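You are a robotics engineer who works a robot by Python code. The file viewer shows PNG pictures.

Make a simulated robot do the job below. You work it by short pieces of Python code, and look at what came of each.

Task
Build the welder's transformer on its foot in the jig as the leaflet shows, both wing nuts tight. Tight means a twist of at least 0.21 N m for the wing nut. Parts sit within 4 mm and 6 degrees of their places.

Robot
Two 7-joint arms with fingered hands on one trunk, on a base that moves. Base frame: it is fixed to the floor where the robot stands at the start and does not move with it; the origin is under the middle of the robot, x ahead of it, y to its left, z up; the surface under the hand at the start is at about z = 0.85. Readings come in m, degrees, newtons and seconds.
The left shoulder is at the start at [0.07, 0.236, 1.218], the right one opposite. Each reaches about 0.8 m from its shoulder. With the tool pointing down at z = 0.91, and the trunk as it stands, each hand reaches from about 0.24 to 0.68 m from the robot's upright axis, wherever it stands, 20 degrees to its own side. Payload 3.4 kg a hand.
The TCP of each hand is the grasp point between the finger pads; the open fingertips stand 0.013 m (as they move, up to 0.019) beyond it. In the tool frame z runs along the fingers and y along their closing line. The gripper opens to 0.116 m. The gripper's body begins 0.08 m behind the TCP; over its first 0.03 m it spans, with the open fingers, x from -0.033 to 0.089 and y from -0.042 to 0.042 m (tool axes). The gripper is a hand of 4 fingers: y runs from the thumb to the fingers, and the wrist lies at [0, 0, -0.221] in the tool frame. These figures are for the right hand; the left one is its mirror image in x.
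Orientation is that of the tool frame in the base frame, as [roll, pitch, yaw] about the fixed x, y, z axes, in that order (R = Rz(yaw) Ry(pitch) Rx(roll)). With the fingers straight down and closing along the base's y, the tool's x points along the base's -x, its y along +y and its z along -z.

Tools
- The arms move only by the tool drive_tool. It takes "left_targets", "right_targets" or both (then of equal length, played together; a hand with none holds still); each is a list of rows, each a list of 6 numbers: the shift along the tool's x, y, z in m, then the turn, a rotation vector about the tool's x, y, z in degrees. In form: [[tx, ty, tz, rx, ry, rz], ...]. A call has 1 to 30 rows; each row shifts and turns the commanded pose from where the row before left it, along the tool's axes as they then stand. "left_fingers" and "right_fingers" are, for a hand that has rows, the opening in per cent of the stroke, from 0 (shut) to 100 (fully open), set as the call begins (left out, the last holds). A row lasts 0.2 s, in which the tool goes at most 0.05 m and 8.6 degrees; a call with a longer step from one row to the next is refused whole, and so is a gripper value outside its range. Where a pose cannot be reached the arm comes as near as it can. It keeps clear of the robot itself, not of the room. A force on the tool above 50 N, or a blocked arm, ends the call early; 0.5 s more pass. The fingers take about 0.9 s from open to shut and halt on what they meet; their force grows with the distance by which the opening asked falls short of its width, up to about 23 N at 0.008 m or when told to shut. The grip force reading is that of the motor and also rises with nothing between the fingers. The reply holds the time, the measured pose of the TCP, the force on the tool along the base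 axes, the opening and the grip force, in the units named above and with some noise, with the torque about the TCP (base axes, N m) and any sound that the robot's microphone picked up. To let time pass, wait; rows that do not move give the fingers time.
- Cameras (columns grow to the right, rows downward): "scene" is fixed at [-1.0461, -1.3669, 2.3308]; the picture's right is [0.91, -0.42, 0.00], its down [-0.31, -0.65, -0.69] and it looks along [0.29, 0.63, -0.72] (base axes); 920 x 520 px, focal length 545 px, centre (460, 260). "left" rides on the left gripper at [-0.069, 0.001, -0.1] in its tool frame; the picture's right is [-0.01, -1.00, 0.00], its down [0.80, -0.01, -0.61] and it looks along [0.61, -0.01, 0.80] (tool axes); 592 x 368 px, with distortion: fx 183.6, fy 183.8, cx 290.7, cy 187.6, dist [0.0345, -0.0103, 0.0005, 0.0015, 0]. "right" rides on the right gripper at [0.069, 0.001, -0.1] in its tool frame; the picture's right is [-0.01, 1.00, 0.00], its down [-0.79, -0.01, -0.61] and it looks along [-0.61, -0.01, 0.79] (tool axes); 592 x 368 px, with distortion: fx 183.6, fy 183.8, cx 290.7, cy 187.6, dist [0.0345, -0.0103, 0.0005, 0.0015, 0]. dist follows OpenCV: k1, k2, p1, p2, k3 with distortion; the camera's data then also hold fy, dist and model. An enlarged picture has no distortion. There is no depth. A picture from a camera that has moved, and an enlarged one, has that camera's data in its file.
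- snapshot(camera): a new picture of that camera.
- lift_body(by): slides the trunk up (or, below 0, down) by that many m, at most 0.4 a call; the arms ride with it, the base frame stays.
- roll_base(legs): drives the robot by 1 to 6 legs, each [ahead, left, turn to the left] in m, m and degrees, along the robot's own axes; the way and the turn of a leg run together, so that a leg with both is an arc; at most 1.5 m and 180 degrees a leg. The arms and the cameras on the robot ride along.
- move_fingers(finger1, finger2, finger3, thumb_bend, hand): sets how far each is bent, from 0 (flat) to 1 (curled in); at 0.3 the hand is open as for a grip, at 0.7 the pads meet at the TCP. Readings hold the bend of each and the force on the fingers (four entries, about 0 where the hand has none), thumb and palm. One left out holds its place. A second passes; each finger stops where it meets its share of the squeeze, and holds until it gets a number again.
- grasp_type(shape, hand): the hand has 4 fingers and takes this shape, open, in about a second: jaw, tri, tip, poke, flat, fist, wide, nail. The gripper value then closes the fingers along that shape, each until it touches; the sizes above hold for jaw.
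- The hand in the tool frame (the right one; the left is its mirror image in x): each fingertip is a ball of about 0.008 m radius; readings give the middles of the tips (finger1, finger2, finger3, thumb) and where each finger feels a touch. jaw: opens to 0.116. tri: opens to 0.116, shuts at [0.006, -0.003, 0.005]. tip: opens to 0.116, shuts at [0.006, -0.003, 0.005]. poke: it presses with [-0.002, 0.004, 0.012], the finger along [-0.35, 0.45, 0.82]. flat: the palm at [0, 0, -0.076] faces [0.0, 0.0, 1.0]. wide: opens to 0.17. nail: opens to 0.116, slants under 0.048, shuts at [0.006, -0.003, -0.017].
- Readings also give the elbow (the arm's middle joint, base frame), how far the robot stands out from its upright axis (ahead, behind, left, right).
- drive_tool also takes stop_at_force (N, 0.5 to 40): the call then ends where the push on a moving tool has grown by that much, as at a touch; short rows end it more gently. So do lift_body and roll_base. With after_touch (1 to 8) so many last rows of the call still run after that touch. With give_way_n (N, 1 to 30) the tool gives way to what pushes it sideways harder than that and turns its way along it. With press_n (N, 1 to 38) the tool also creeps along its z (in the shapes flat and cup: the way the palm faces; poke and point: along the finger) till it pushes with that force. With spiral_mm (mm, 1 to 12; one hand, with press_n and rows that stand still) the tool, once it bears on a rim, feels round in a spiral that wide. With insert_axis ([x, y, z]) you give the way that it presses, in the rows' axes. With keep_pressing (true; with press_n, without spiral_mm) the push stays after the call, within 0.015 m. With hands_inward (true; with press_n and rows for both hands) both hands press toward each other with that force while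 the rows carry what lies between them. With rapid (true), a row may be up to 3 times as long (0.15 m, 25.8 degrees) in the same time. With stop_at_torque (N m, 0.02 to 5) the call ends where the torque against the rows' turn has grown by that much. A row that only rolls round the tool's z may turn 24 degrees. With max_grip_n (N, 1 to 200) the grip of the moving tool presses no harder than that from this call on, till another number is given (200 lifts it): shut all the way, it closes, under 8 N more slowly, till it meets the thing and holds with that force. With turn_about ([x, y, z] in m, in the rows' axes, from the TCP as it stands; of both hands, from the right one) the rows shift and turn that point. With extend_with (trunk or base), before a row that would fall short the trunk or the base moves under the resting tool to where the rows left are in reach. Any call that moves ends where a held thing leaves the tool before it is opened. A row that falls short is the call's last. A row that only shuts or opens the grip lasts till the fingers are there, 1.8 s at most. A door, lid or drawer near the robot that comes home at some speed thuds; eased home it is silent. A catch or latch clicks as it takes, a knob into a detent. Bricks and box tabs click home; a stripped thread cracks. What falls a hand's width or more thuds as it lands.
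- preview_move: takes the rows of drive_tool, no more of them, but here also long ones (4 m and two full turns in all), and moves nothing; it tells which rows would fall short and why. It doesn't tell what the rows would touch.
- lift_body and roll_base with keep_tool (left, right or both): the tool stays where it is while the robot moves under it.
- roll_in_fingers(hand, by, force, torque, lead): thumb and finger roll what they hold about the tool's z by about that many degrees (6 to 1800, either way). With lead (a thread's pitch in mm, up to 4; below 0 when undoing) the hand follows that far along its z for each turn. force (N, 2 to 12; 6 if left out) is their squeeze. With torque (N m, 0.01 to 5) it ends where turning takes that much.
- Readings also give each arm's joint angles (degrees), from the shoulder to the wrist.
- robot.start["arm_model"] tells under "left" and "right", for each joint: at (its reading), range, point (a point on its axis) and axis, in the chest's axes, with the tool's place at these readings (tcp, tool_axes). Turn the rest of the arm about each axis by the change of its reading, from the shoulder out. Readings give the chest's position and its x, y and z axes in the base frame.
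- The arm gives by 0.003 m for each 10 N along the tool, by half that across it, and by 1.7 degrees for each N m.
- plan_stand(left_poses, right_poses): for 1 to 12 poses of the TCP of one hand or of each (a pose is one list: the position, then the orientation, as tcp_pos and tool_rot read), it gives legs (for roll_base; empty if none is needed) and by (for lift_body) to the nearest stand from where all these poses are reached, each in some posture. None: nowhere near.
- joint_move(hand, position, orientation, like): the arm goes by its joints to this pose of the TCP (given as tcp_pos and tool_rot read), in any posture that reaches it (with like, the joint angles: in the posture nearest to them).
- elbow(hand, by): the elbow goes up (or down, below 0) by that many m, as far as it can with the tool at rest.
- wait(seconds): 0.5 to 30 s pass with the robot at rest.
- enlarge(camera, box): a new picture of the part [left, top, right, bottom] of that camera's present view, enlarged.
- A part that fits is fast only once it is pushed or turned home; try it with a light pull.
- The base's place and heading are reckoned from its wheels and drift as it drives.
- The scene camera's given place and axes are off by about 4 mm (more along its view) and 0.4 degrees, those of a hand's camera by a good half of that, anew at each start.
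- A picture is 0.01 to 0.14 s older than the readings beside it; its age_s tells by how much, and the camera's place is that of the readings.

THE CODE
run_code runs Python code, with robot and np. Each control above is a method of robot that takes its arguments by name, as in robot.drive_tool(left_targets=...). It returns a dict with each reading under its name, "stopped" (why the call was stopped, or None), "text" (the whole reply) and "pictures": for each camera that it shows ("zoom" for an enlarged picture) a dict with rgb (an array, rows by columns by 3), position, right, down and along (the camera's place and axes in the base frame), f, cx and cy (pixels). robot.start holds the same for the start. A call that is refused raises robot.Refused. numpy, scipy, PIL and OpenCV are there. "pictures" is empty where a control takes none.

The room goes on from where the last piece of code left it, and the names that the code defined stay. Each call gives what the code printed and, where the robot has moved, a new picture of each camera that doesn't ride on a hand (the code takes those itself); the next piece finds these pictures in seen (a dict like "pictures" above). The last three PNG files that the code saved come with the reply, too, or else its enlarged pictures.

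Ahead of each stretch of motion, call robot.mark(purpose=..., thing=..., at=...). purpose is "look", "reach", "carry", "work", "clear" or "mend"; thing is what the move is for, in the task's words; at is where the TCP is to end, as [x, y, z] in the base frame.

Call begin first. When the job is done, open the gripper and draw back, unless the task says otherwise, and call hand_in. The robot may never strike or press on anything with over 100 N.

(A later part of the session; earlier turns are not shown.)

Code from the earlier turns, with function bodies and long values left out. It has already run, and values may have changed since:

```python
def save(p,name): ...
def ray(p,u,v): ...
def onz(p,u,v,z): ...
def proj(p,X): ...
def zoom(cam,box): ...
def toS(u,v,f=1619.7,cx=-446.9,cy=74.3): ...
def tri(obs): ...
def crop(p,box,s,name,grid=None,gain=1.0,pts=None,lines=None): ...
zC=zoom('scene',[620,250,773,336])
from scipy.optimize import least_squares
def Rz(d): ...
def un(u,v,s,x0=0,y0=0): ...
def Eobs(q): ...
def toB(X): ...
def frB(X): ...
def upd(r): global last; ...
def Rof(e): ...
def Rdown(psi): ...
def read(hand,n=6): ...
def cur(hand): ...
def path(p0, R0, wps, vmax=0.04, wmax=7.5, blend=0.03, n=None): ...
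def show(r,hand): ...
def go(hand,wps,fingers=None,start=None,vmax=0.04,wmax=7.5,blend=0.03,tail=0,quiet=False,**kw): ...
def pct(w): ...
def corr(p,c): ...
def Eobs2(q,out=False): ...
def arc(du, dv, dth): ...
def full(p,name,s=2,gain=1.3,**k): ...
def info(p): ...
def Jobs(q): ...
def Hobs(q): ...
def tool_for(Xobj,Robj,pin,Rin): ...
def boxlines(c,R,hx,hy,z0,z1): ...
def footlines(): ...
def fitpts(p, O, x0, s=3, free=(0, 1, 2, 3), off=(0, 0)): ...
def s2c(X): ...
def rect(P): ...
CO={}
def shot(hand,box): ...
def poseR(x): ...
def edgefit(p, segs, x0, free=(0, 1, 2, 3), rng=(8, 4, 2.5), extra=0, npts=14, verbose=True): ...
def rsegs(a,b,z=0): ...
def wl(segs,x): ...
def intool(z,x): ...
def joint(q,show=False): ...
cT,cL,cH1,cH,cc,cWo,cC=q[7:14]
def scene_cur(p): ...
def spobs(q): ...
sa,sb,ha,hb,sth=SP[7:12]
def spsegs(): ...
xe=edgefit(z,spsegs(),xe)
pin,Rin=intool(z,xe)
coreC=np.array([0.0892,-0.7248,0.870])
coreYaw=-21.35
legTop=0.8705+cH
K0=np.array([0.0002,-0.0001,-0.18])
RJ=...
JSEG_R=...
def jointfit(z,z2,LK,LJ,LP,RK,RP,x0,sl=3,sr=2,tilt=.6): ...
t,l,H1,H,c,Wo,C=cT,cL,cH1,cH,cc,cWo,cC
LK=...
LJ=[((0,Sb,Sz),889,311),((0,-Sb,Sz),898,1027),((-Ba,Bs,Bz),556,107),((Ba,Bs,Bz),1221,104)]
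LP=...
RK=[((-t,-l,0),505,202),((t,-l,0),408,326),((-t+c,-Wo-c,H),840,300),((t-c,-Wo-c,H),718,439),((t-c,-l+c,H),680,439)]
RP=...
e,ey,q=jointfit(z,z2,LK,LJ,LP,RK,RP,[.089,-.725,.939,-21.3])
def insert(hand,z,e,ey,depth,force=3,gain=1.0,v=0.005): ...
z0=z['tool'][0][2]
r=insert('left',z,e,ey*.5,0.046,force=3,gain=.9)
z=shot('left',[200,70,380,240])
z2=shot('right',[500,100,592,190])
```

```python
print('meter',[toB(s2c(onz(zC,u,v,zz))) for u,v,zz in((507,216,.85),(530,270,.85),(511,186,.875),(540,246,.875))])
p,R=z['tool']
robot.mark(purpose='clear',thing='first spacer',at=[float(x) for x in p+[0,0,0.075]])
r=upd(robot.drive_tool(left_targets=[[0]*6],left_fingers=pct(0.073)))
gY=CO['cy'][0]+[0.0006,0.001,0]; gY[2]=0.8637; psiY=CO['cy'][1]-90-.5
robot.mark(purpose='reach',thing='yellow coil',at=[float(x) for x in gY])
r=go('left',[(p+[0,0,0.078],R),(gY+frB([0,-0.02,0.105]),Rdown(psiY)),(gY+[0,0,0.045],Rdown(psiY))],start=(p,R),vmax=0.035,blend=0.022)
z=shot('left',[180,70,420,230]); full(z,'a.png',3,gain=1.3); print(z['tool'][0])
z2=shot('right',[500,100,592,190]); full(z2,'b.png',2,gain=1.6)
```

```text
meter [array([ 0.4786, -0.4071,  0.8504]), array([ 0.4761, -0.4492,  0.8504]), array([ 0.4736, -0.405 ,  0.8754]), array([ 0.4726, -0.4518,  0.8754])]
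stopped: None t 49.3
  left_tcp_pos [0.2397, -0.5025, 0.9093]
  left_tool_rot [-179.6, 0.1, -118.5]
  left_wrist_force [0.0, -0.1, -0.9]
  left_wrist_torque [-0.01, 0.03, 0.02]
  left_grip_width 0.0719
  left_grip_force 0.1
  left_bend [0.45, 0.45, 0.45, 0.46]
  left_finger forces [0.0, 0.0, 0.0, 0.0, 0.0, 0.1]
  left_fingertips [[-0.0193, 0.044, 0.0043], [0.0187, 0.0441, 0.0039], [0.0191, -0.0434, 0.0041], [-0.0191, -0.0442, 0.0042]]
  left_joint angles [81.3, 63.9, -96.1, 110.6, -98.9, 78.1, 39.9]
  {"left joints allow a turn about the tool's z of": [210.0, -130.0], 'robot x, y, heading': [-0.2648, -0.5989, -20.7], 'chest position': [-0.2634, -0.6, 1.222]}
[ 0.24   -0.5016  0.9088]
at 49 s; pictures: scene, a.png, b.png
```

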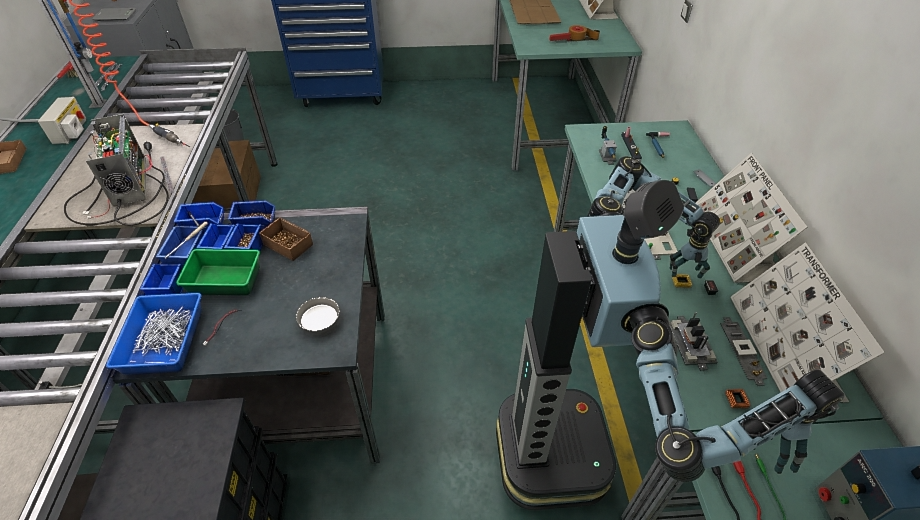

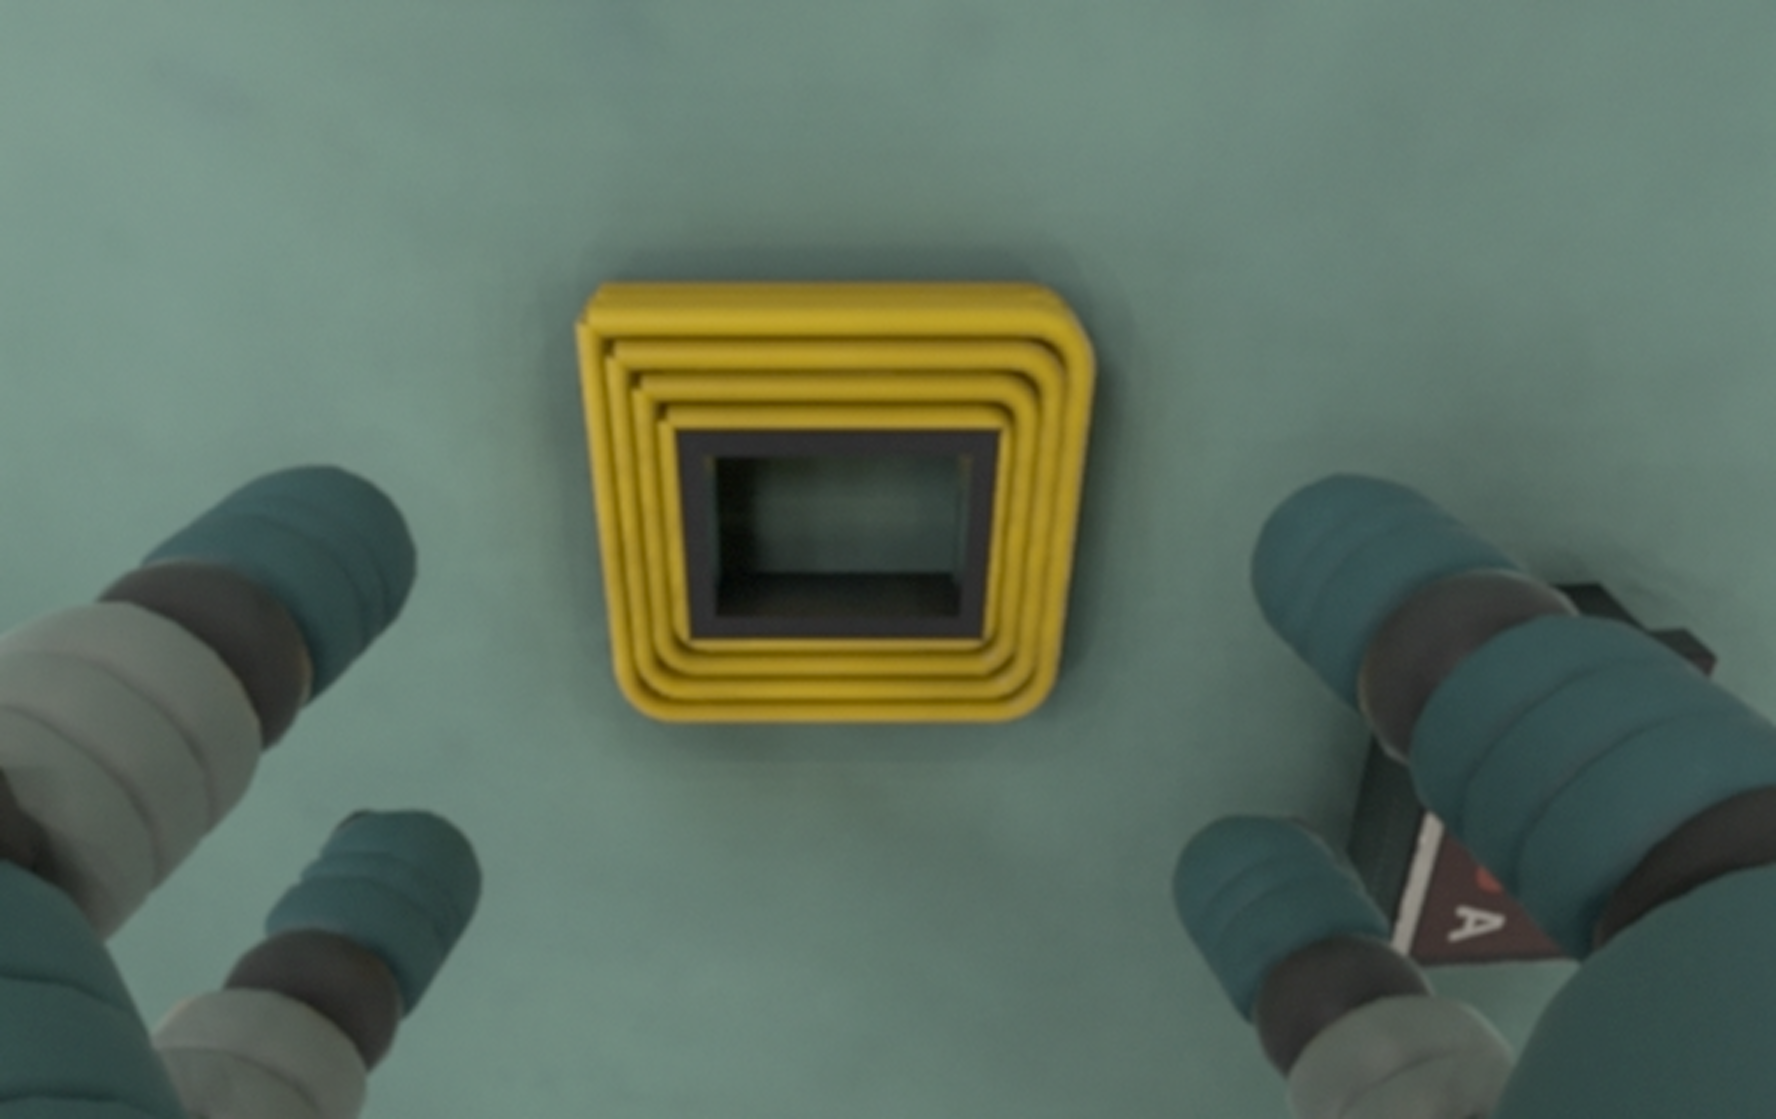

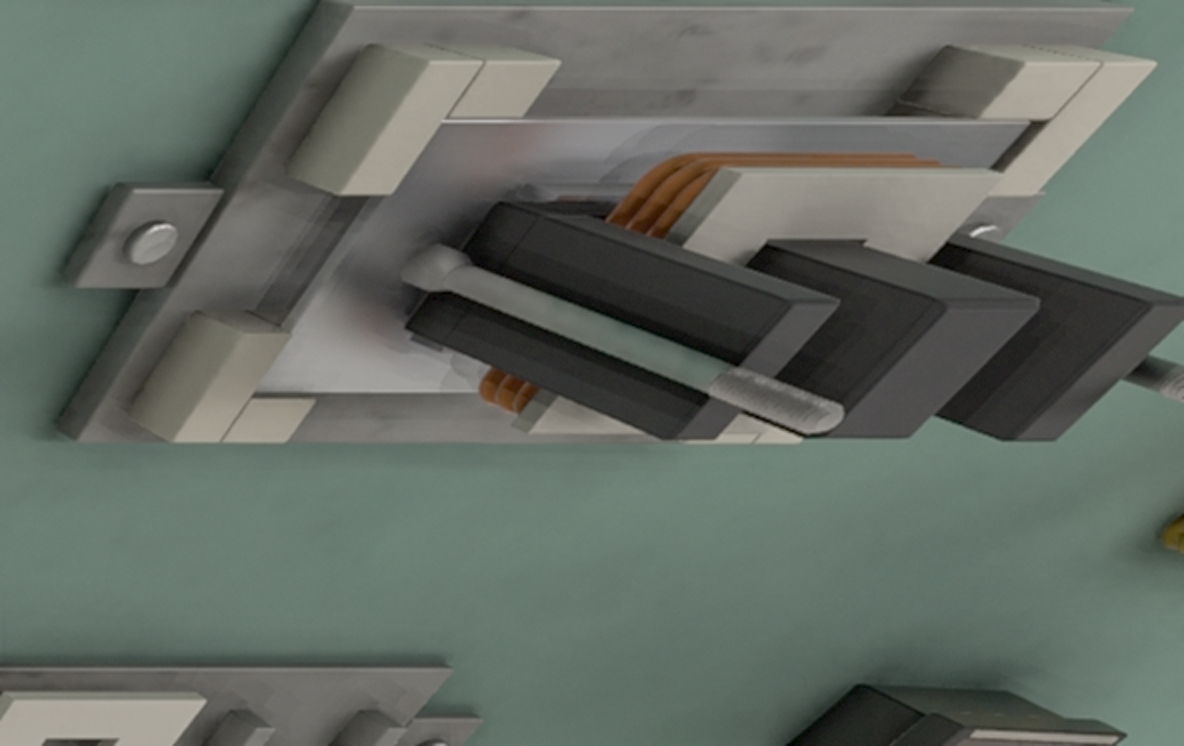

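```python
ba,bb=.01875,.0138
def bobpts(P): return [((-ba,bb,0),*P[0]),((ba,bb,0),*P[1]),((ba,-bb,0),*P[2]),((-ba,-bb,0),*P[3])]
xc=fitpts(z,bobpts([(675,428),(1003,429),(982,639),(689,638)]),[*gY,psiY+90])
xc=fitpts(z,bobpts([(675,428),(1003,429),(982,639),(689,638)]),[*gY[:2],.863,psiY+90],free=(0,1,3))
g=np.array([xc[0],xc[1],0.8637])
r=go('left',[(g,Rdown(xc[3]-90))],start=z['tool'],vmax=0.02,quiet=True); print(r['left_tcp_pos'],r['left_wrist_force'])
r=upd(robot.drive_tool(left_targets=[[0]*6],left_fingers=0,max_grip_n=10)); show(r,'left')
z=shot('left',[200,100,380,270]); xe=edgefit(z,rsegs(ba,bb),xc,rng=(6,3,2)); pin,Rin=intool(z,xe); print(pin)
if 0.05<r['left_grip_width']<0.062 and np.linalg.norm(pin)<.005:
    robot.mark(purpose='carry',thing='yellow coil',at=[float(coreC[0]),float(coreC[1]),0.912])
    pt,Rt=tool_for([coreC[0],coreC[1],legTop+0.013+0.005],Rz(coreYaw),pin,Rin)
    p,R=z['tool']
    r=go('left',[(p+[0,0,0.05],R),(pt+frB([0.01,0.09,0.036]),Rt),(pt+[0,0,0.036],Rt),(pt,Rt)],start=z['tool'],vmax=0.032,blend=0.02)
    z=shot('left',[200,60,380,250]); full(z,'a.png',3,gain=1.5)
    z2=shot('right',[500,100,592,190]); full(z2,'b.png',2,gain=1.6)
```

```text
fit [  0.2405  -0.5002   0.862  -28.5951   0.       0.    ] rms px 0.23 max 0.41
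fit [  0.2407  -0.4998   0.863  -28.5959   0.       0.    ] rms px 0.37 max 0.55
[0.2398, -0.5007, 0.8641] [-0.4, -0.2, -0.2]
stopped: None t 52.1
  left_tcp_pos [0.2399, -0.5009, 0.8641]
  left_tool_rot [179.9, 0.2, -118.7]
  left_wrist_force [0.5, -0.1, -0.1]
  left_mean force [0.21, -0.06, -0.34]
  left_wrist_torque [-0.05, 0.09, 0.01]
  left_grip_width 0.0534
  left_grip_force 9.8
  left_bend [0.52, 0.52, 0.51, 0.51]
  left_finger forces [8.1, 8.0, 8.0, 0.0, 7.9, 0.0]
  left_fingertips [[-0.0189, 0.0338, 0.004], [0.0188, 0.0337, 0.006], [0.0183, -0.0348, 0.0048], [-0.0185, -0.0349, 0.0038]]
  left_touch [[-0.0188, 0.0292, 0.0038], [0.0185, 0.0288, 0.0044], [0.0198, -0.0301, 0.0041], [-0.0178, -0.0291, 0.0039]]
  left_joint angles [76.4, 61.7, -98.1, 106.9, -102.5, 72.8, 39.5]
  {"left joints allow a turn about the tool's z of": [210.0, -130.0], 'robot x, y, heading': [-0.2648, -0.5989, -20.7], 'chest position': [-0.2632, -0.6001, 1.222]}
edgefit [  0.2385  -0.4998   0.8629 -27.8157   0.       0.    ] med 0.17 inl 1.00
[-0.0003  0.0008  0.0012]
stopped: None t 55.4
  left_tcp_pos [0.0892, -0.727, 0.9489]
  left_tool_rot [179.9, -0.2, -112.6]
  left_wrist_force [-0.5, 0.3, -0.8]
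  left_wrist_torque [-0.02, -0.02, 0.0]
  left_grip_width 0.053
  left_grip_force 10.1
  left_bend [0.52, 0.52, 0.51, 0.51]
  left_finger forces [8.7, 8.7, 9.1, 0.0, 8.5, 0.1]
  left_fingertips [[-0.0194, 0.0343, 0.0049], [0.0188, 0.0337, 0.006], [0.0183, -0.0348, 0.0048], [-0.0185, -0.0349, 0.0038]]
  left_touch [[-0.0182, 0.0289, 0.0042], [0.0175, 0.0281, 0.0048], [0.0185, -0.0298, 0.005], [-0.0186, -0.0295, 0.0039]]
  left_joint angles [81.9, 21.5, -92.0, 108.8, -98.9, 87.6, 85.8]
  {"left joints allow a turn about the tool's z of": [250.0, -90.0], 'robot x, y, heading': [-0.2648, -0.5989, -20.7], 'chest position': [-0.2628, -0.6009, 1.2265]}
at 55 s; pictures: scene, a.png, b.png
```

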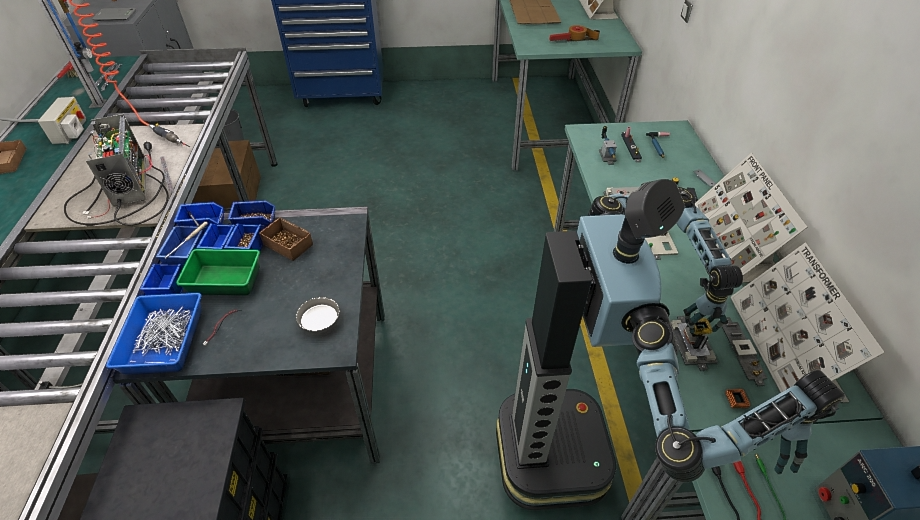

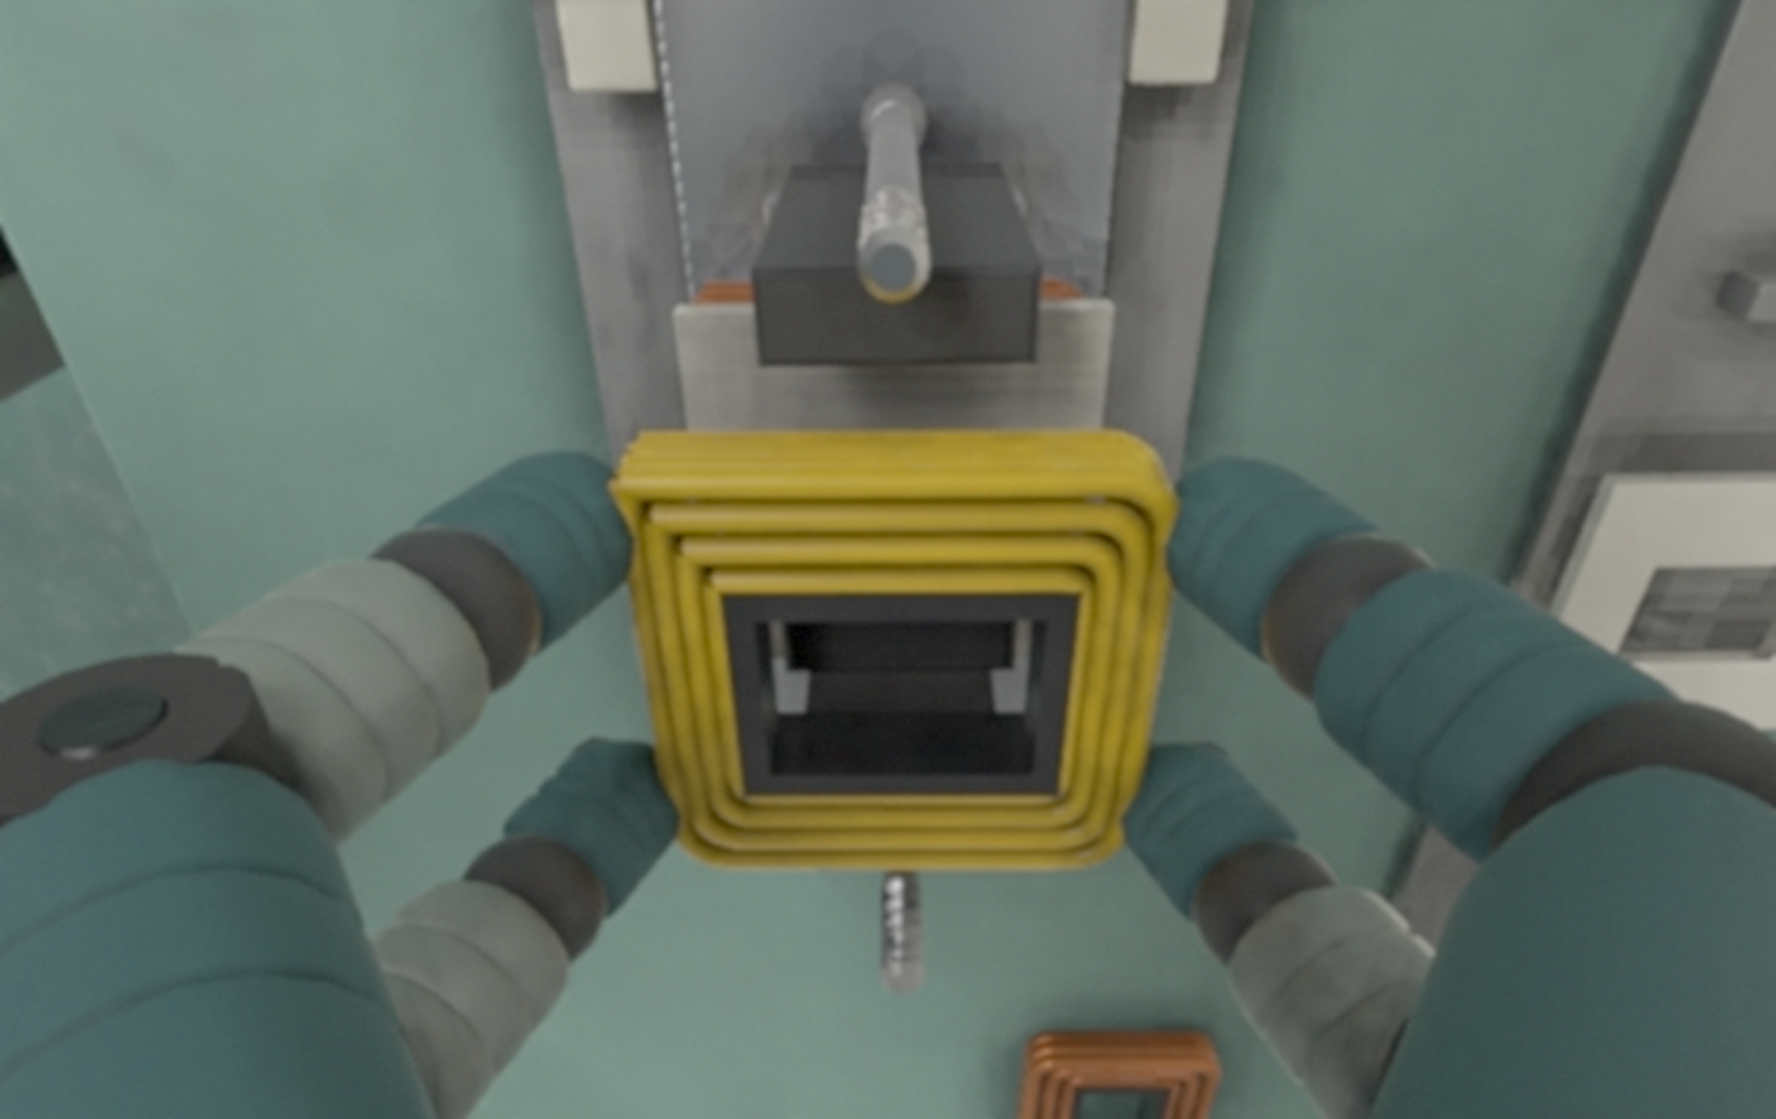

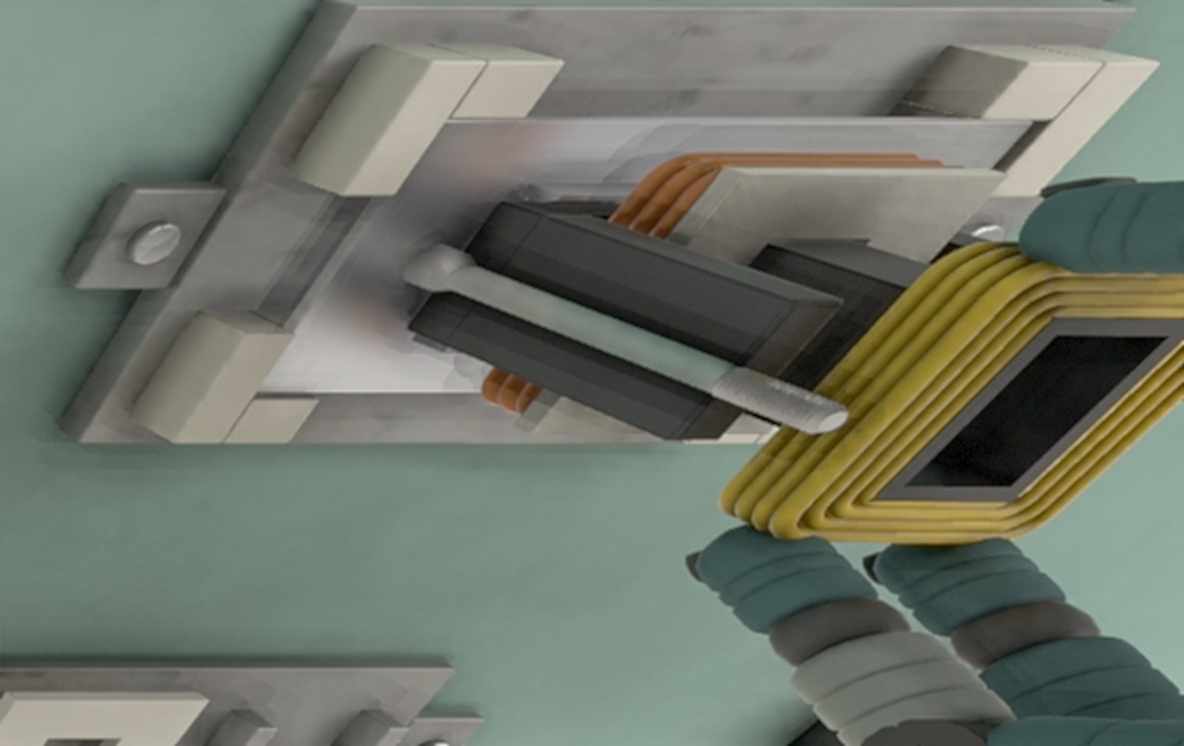

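```python
LK=[((-t,l,H1),753,269),((t,l,H1),1041,265),((-t,l,0),792,166),((t,l,0),1001,164),((-t+c,Wo+c,H),762,364),((t-c,Wo+c,H),1034,361),((-t+c,-C+c,H),790,671),((t-c,-C+c,H),1012,668)]
LJ=[((0,Sb,Sz),893,266),((0,-Sb,Sz),903,976),((-Ba,Bs,Bz),569,89),((Ba,Bs,Bz),1215,82)]
LP=bobpts([(722,596),(1081,595),(1058,794),(745,795)])+[((-ha,-hb,-.0125),778,713),((ha,-hb,-.0125),1025,712),((-ha,hb,0),757,622),((ha,hb,0),1046,620),((-ha,-hb,0),771,775),((ha,-hb,0),1032,774)]
RK=[((-t,-l,0),506,202),((t,-l,0),409,326),((-t+c,-Wo-c,H),842,300),((t-c,-Wo-c,H),719,439),((t-c,-l+c,H),681,439)]
RP=[((-ba,-bb,0),1053,318),((ba,-bb,0),874,499),((ba,bb,0),1014,502),((-ha,-hb,0),1056,335),((-ha,hb,0),1167,337),((ha,-hb,0),905,486),((ha,hb,0),1010,486)]
e,ey,q=jointfit(z,z2,LK,LJ,LP,RK,RP,[.089,-.725,.947,-21.3])
if np.abs(e[:2]).max()<.003:
    z0=z['tool'][0][2]
    r=insert('left',z,e,ey*.7,e[2]-0.040+0.003,force=4,gain=.9)
    z=shot('left',[200,70,380,240]); full(z,'a.png',2,gain=1.5); print(z['tool'][0],z0-z['tool'][0][2])
    z2=shot('right',[500,100,592,190]); full(z2,'b.png',2,gain=1.6)
```

```text
jig [  0.09    -0.7242   0.8491 -21.2228] core in jig [ 0.0002 -0.0001 -0.2087] 
part [  0.0895  -0.7262   0.9464 -21.4648   0.0449  -0.507 ] dr [ 0.0017  0.0008 -0.0005  0.0035 -0.034  -0.0209] rms 0.65 max 2.61
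part-core [ 0.0001 -0.002   0.0769] yaw -0.03330071506921134
stopped: stopped in row 10 (left hand): the force on the tool changed by as much as was asked; the commanded pose now lies on the row's line, as far along as the tool got t 58.1
  left_tcp_pos [0.0903, -0.7246, 0.9141]
  left_tool_rot [179.8, -0.2, -112.6]
  left_wrist_force [0.0, -0.6, 0.0]
  left_wrist_torque [-0.01, 0.02, 0.0]
  left_grip_width 0.053
  left_grip_force 10.3
  left_bend [0.52, 0.52, 0.51, 0.51]
  left_finger forces [9.0, 8.9, 9.0, 0.0, 8.6, 0.0]
  left_fingertips [[-0.0194, 0.0343, 0.0049], [0.0188, 0.0337, 0.006], [0.0183, -0.0348, 0.0048], [-0.0185, -0.0349, 0.0038]]
  left_touch [[-0.0192, 0.0285, 0.0037], [0.0177, 0.0275, 0.0047], [0.019, -0.0296, 0.0055], [-0.0185, -0.0288, 0.0044]]
  left_joint angles [79.9, 21.4, -96.1, 107.2, -102.0, 83.4, 85.2]
  {"left joints allow a turn about the tool's z of": [250.0, -90.0], 'robot x, y, heading': [-0.2648, -0.5989, -20.7], 'chest position': [-0.2624, -0.6003, 1.2251], 'stopped in row 10 (left hand)': "the force on the tool changed by as much as was asked; the commanded pose now lies on the row's line, as far along as the tool got"}
[ 0.0906 -0.7228  0.9127] 0.03553928179768473
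at 58 s; pictures: scene, a.png, b.png
```

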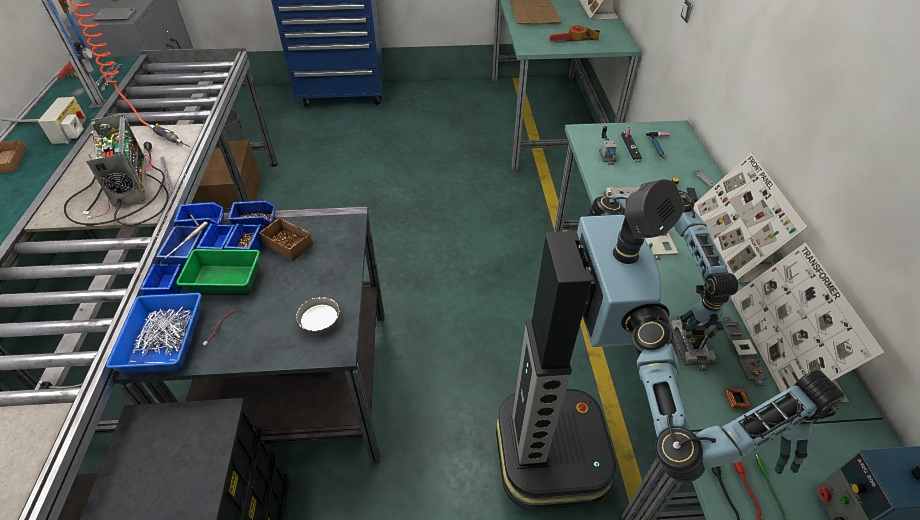

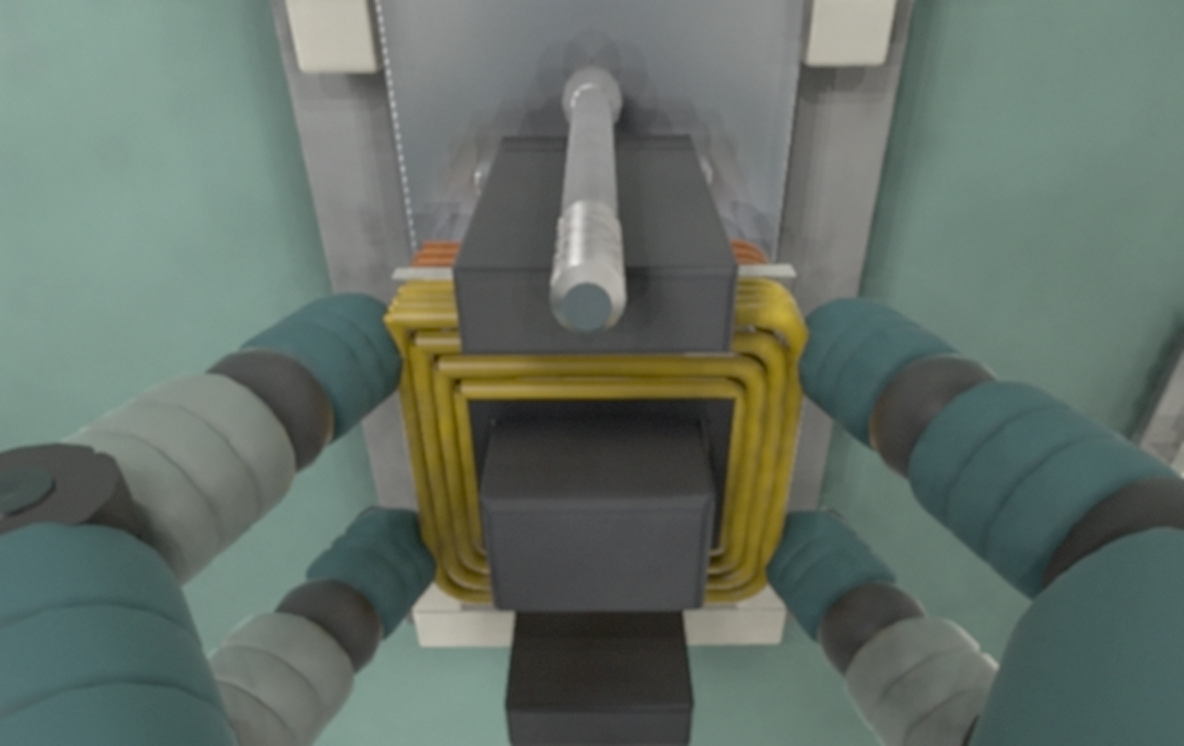

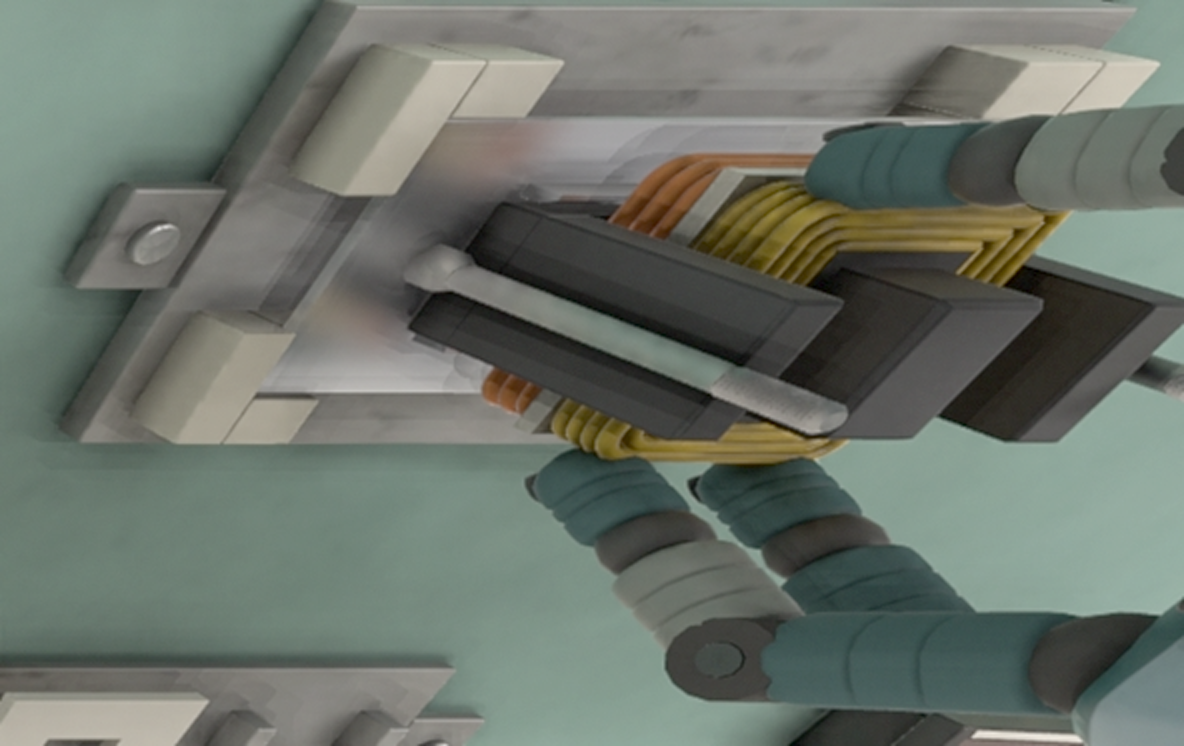

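```python
p,R=z['tool']
robot.mark(purpose='clear',thing='yellow coil',at=[float(x) for x in p+[0,0,0.062]])
gS=np.array([0.2192,-0.8185,0.8697]); psiS=-111.3
wps=[(p+[0,0,0.066],R),(gS+frB([-0.02,0.005,0.097]),Rdown(psiS)),(gS+[0,0,0.035],Rdown(psiS))]
pv=robot.preview_move(left_targets=path(p,R,wps+[(gS,Rdown(psiS))],0.035,7.5,0.02))['text']; print(pv)
if 'every row is in reach' in pv:
    r=upd(robot.drive_tool(left_targets=[[0]*6],left_fingers=pct(0.070)))
    robot.mark(purpose='reach',thing='second spacer',at=[float(x) for x in gS])
    r=go('left',wps,start=(p,R),vmax=0.032,blend=0.02)
    z=shot('left',[200,80,380,240]); xs=edgefit(z,spsegs(),[*gS[:2],.8665,-21.3],rng=(8,4,2.5)); full(z,'a.png',3,gain=1.0,lines=wl(spsegs(),xs)); print(intool(z,xs)[0])
    z2=shot('right',[500,100,592,190]); full(z2,'b.png',2,gain=1.6)
    zN1=shot('left',[250,185,340,245]); full(zN1,'c.png',3,gain=1.4)
```

```text
every row is in reach
left fingertips at the last pose, as now bent (base frame): [[0.195, -0.789, 0.865], [0.181, -0.824, 0.865], [0.245, -0.849, 0.865], [0.259, -0.814, 0.866]]
stopped: None t 61.6
  left_tcp_pos [0.22, -0.8202, 0.9049]
  left_tool_rot [179.8, 0.3, -111.4]
  left_wrist_force [-0.2, 1.1, 0.0]
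  left_wrist_torque [0.0, 0.03, -0.01]
  left_grip_width 0.0691
  left_grip_force 0.1
  left_bend [0.46, 0.46, 0.46, 0.47]
  left_finger forces [0.0, 0.1, 0.0, 0.0, 0.1, 0.1]
  left_fingertips [[-0.0184, 0.0428, 0.0046], [0.0189, 0.043, 0.0051], [0.0181, -0.0434, 0.0059], [-0.0183, -0.0424, 0.0045]]
  left_joint angles [80.0, -1.6, -92.7, 53.9, -96.7, 82.4, 55.5]
  {"left joints allow a turn about the tool's z of": [220.0, -120.0], 'robot x, y, heading': [-0.2648, -0.5989, -20.7], 'chest position': [-0.2621, -0.6019, 1.221]}
edgefit [  0.2193  -0.8185   0.8668 -21.3156   0.       0.    ] med 0.23 inl 0.88
[-0.001   0.0013  0.0375]
at 62 s; pictures: scene, a.png, b.png, c.png
```

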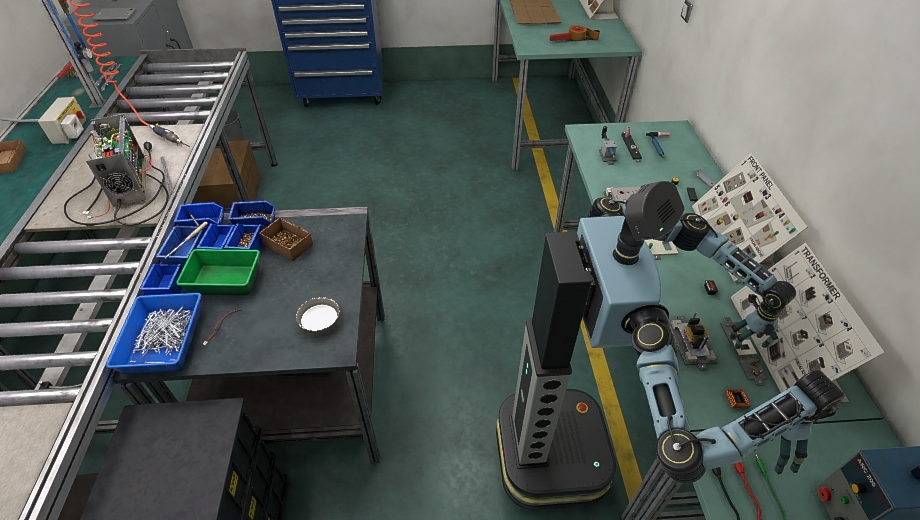

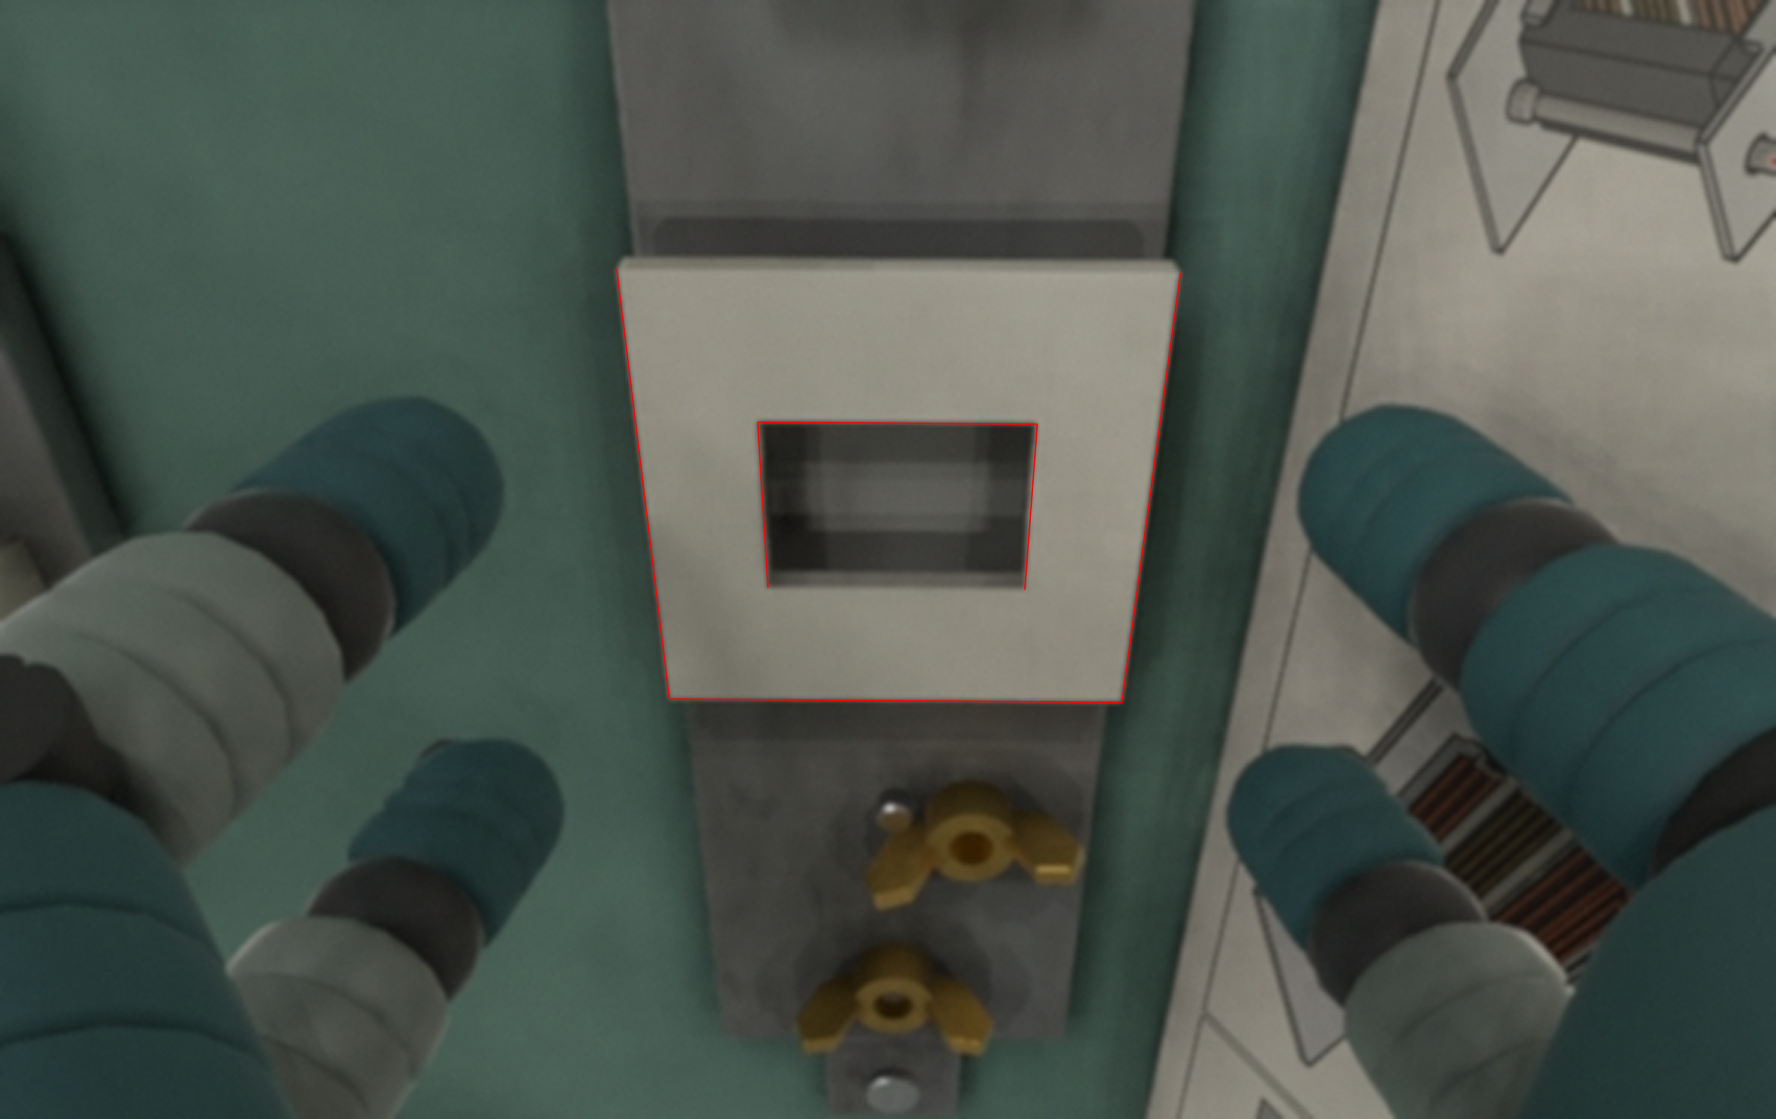

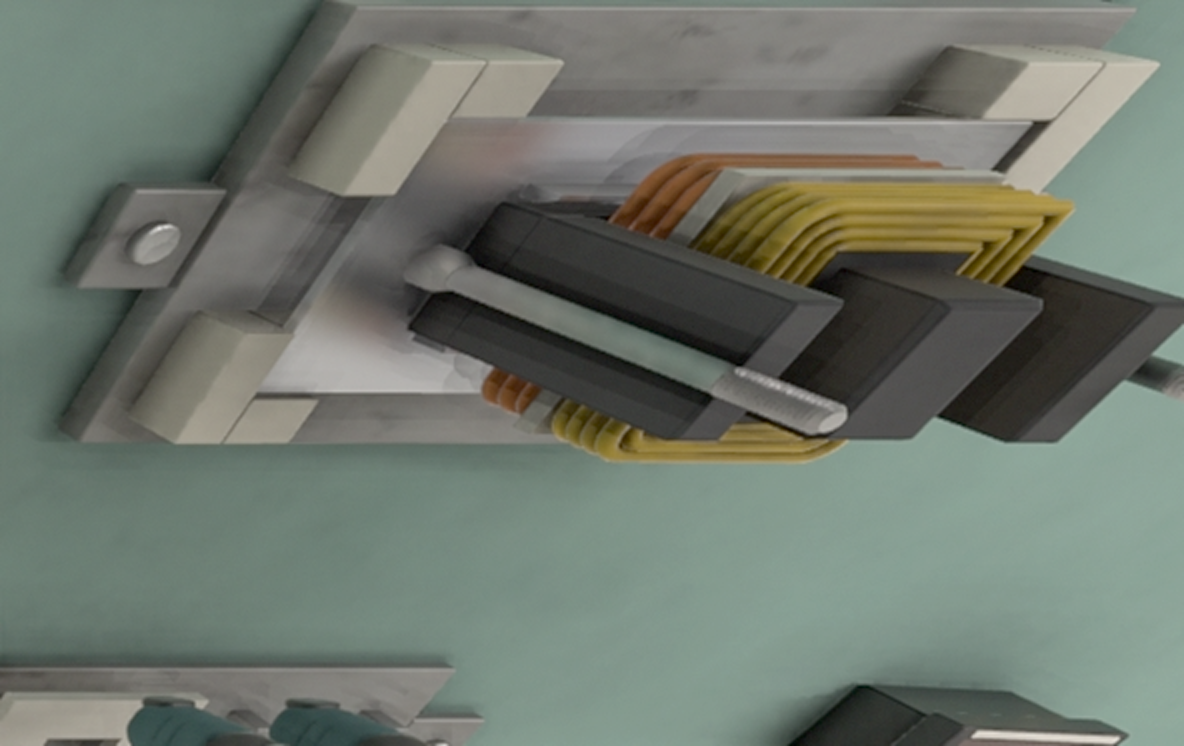

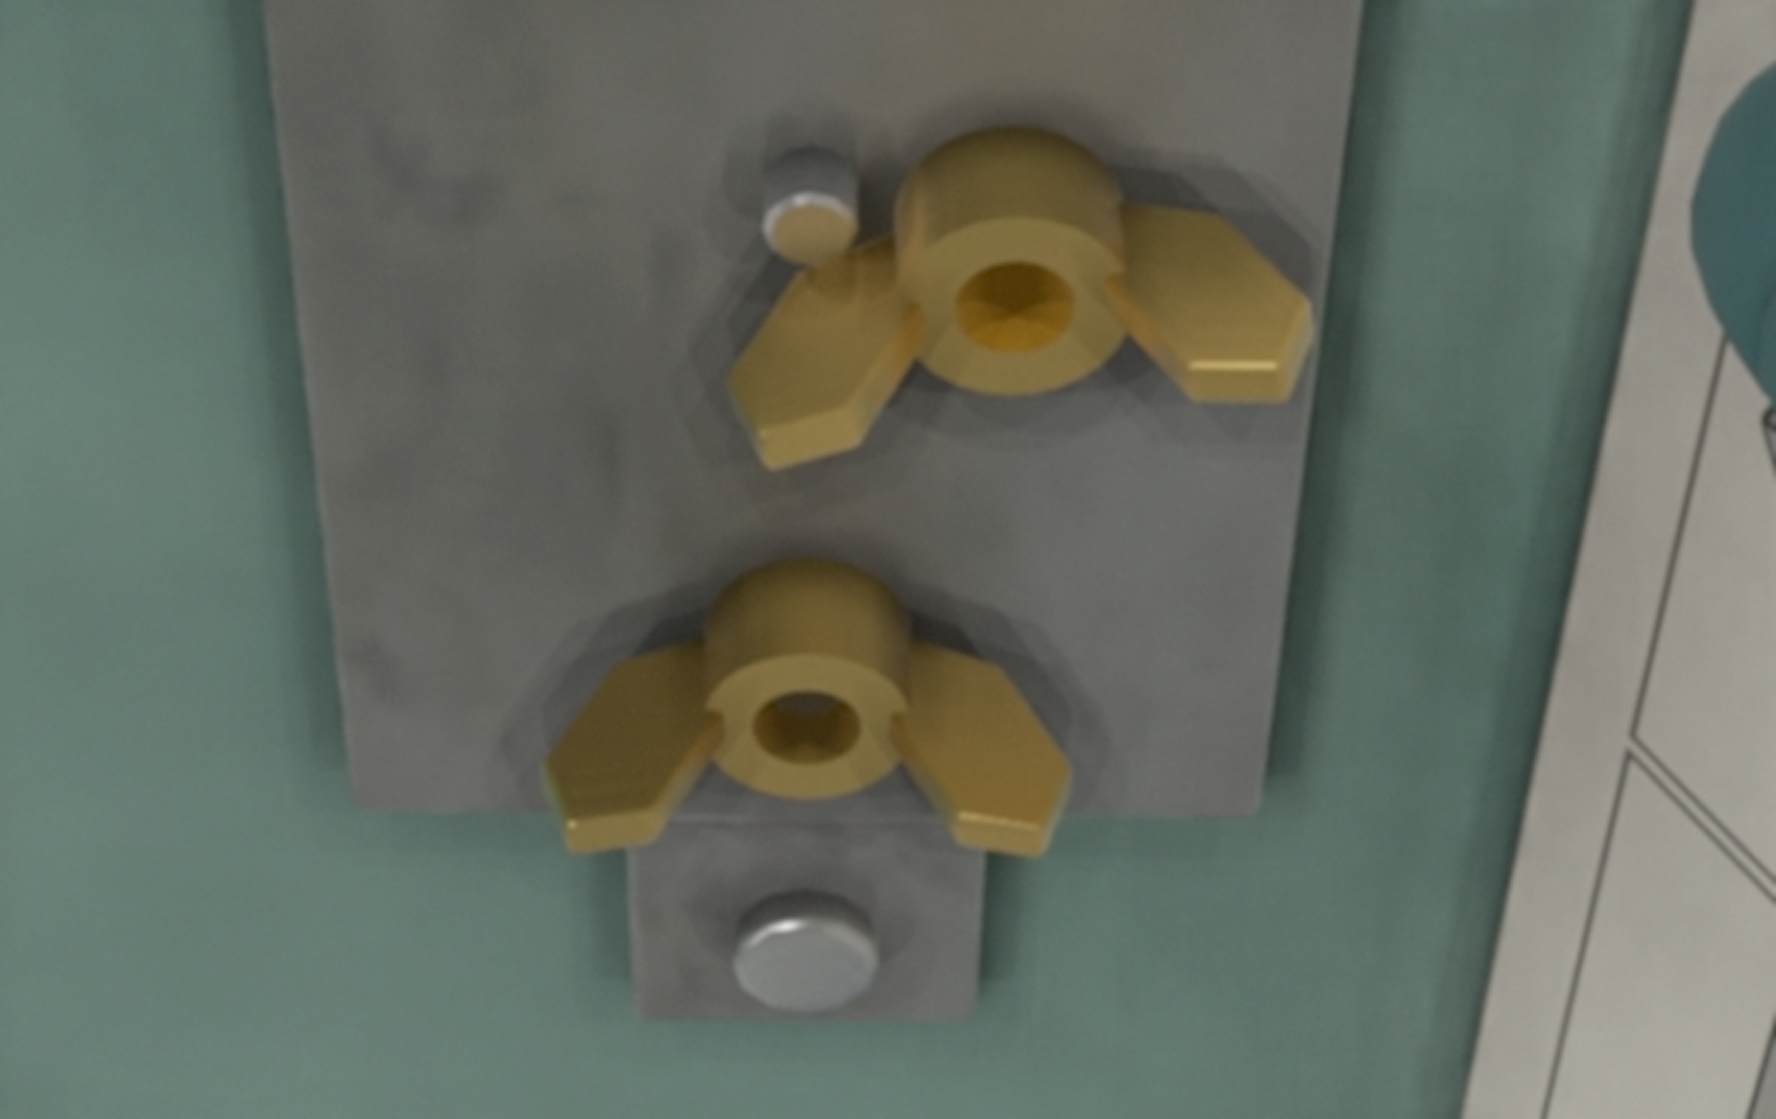

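```python
p,R=z['tool']
g=xs[:3]+[0,0,-sth/2+0.0046]
r=go('left',[(g,Rdown(xs[3]-90))],start=(p,R),vmax=0.015,quiet=True); print(r['left_tcp_pos'],r['left_wrist_force'],r['stopped'])
r=upd(robot.drive_tool(left_targets=[[0]*6],left_fingers=0,max_grip_n=7)); show(r,'left')
zN2=shot('left',[245,200,345,275]); full(zN2,'c.png',3,gain=1.4)
z=shot('left',[200,100,380,270]); xe=edgefit(z,spsegs(),xs); pin,Rin=intool(z,xe); print(pin)
if 0.05<r['left_grip_width']<0.062 and np.linalg.norm(pin)<.006:
    robot.mark(purpose='carry',thing='second spacer',at=[float(coreC[0]),float(coreC[1]),0.918])
    pt,Rt=tool_for([coreC[0],coreC[1],legTop+sth+0.005],Rz(coreYaw),pin,Rin)
    p,R=z['tool']
    r=go('left',[(p+[0,0,0.04],R),(pt+frB([0.085,-0.015,0.032]),Rt),(pt+[0,0,0.032],Rt),(pt,Rt)],start=z['tool'],vmax=0.028,blend=0.02)
    z=shot('left',[200,60,380,250]); full(z,'a.png',3,gain=1.4)
    z2=shot('right',[500,100,592,190]); full(z2,'b.png',2,gain=1.6)
```

```text
[0.2181, -0.8165, 0.8712] [-0.4, 0.2, 0.8] None
stopped: None t 65.2
  left_tcp_pos [0.2182, -0.8169, 0.8713]
  left_tool_rot [-179.7, -0.2, -110.8]
  left_wrist_force [0.1, -0.4, 0.2]
  left_mean force [-0.03, 0.1, -0.11]
  left_wrist_torque [0.0, 0.0, -0.02]
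  left_grip_width 0.0532
  left_grip_force 6.7
  left_bend [0.51, 0.52, 0.52, 0.51]
  left_finger forces [6.1, 5.8, 5.6, 0.1, 6.0, 0.0]
  left_fingertips [[-0.0192, 0.035, 0.0041], [0.0185, 0.0346, 0.0038], [0.0195, -0.0356, 0.0046], [-0.0191, -0.0337, 0.0041]]
  left_touch [[-0.0189, 0.0303, 0.0037], [0.0185, 0.0282, 0.0036], [0.0194, -0.0288, 0.0035], [-0.018, -0.0279, 0.0045]]
  left_joint angles [76.7, -1.8, -94.4, 52.5, -98.5, 78.4, 55.5]
  {"left joints allow a turn about the tool's z of": [220.0, -120.0], 'robot x, y, heading': [-0.2648, -0.5989, -20.7], 'chest position': [-0.2621, -0.6019, 1.221]}
edgefit [  0.2181  -0.8168   0.8675 -19.8085   0.       0.    ] med 0.45 inl 0.75
[0.0011 0.0016 0.0022]
stopped: None t 68.2
  left_tcp_pos [0.09, -0.7242, 0.9414]
  left_tool_rot [-179.9, -0.3, -112.6]
  left_wrist_force [0.3, -0.2, 1.0]
  left_wrist_torque [-0.01, 0.0, 0.01]
  left_grip_width 0.0532
  left_grip_force 7.2
  left_bend [0.51, 0.52, 0.52, 0.51]
  left_finger forces [6.0, 5.6, 5.6, 0.0, 6.2, 0.0]
  left_fingertips [[-0.0199, 0.0343, 0.005], [0.0185, 0.0346, 0.0038], [0.0195, -0.0356, 0.0046], [-0.0191, -0.0337, 0.0041]]
  left_touch [[-0.0197, 0.0307, 0.0053], [0.0178, 0.028, 0.0038], [0.0193, -0.0292, 0.004], [-0.0186, -0.028, 0.004]]
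  left_joint angles [82.4, 22.0, -93.0, 109.3, -98.9, 86.5, 85.8]
  {"left joints allow a turn about the tool's z of": [250.0, -90.0], 'robot x, y, heading': [-0.2648, -0.5989, -20.7], 'chest position': [-0.2632, -0.6003, 1.2208]}
at 68 s; pictures: scene, c.png, a.png, b.png
```

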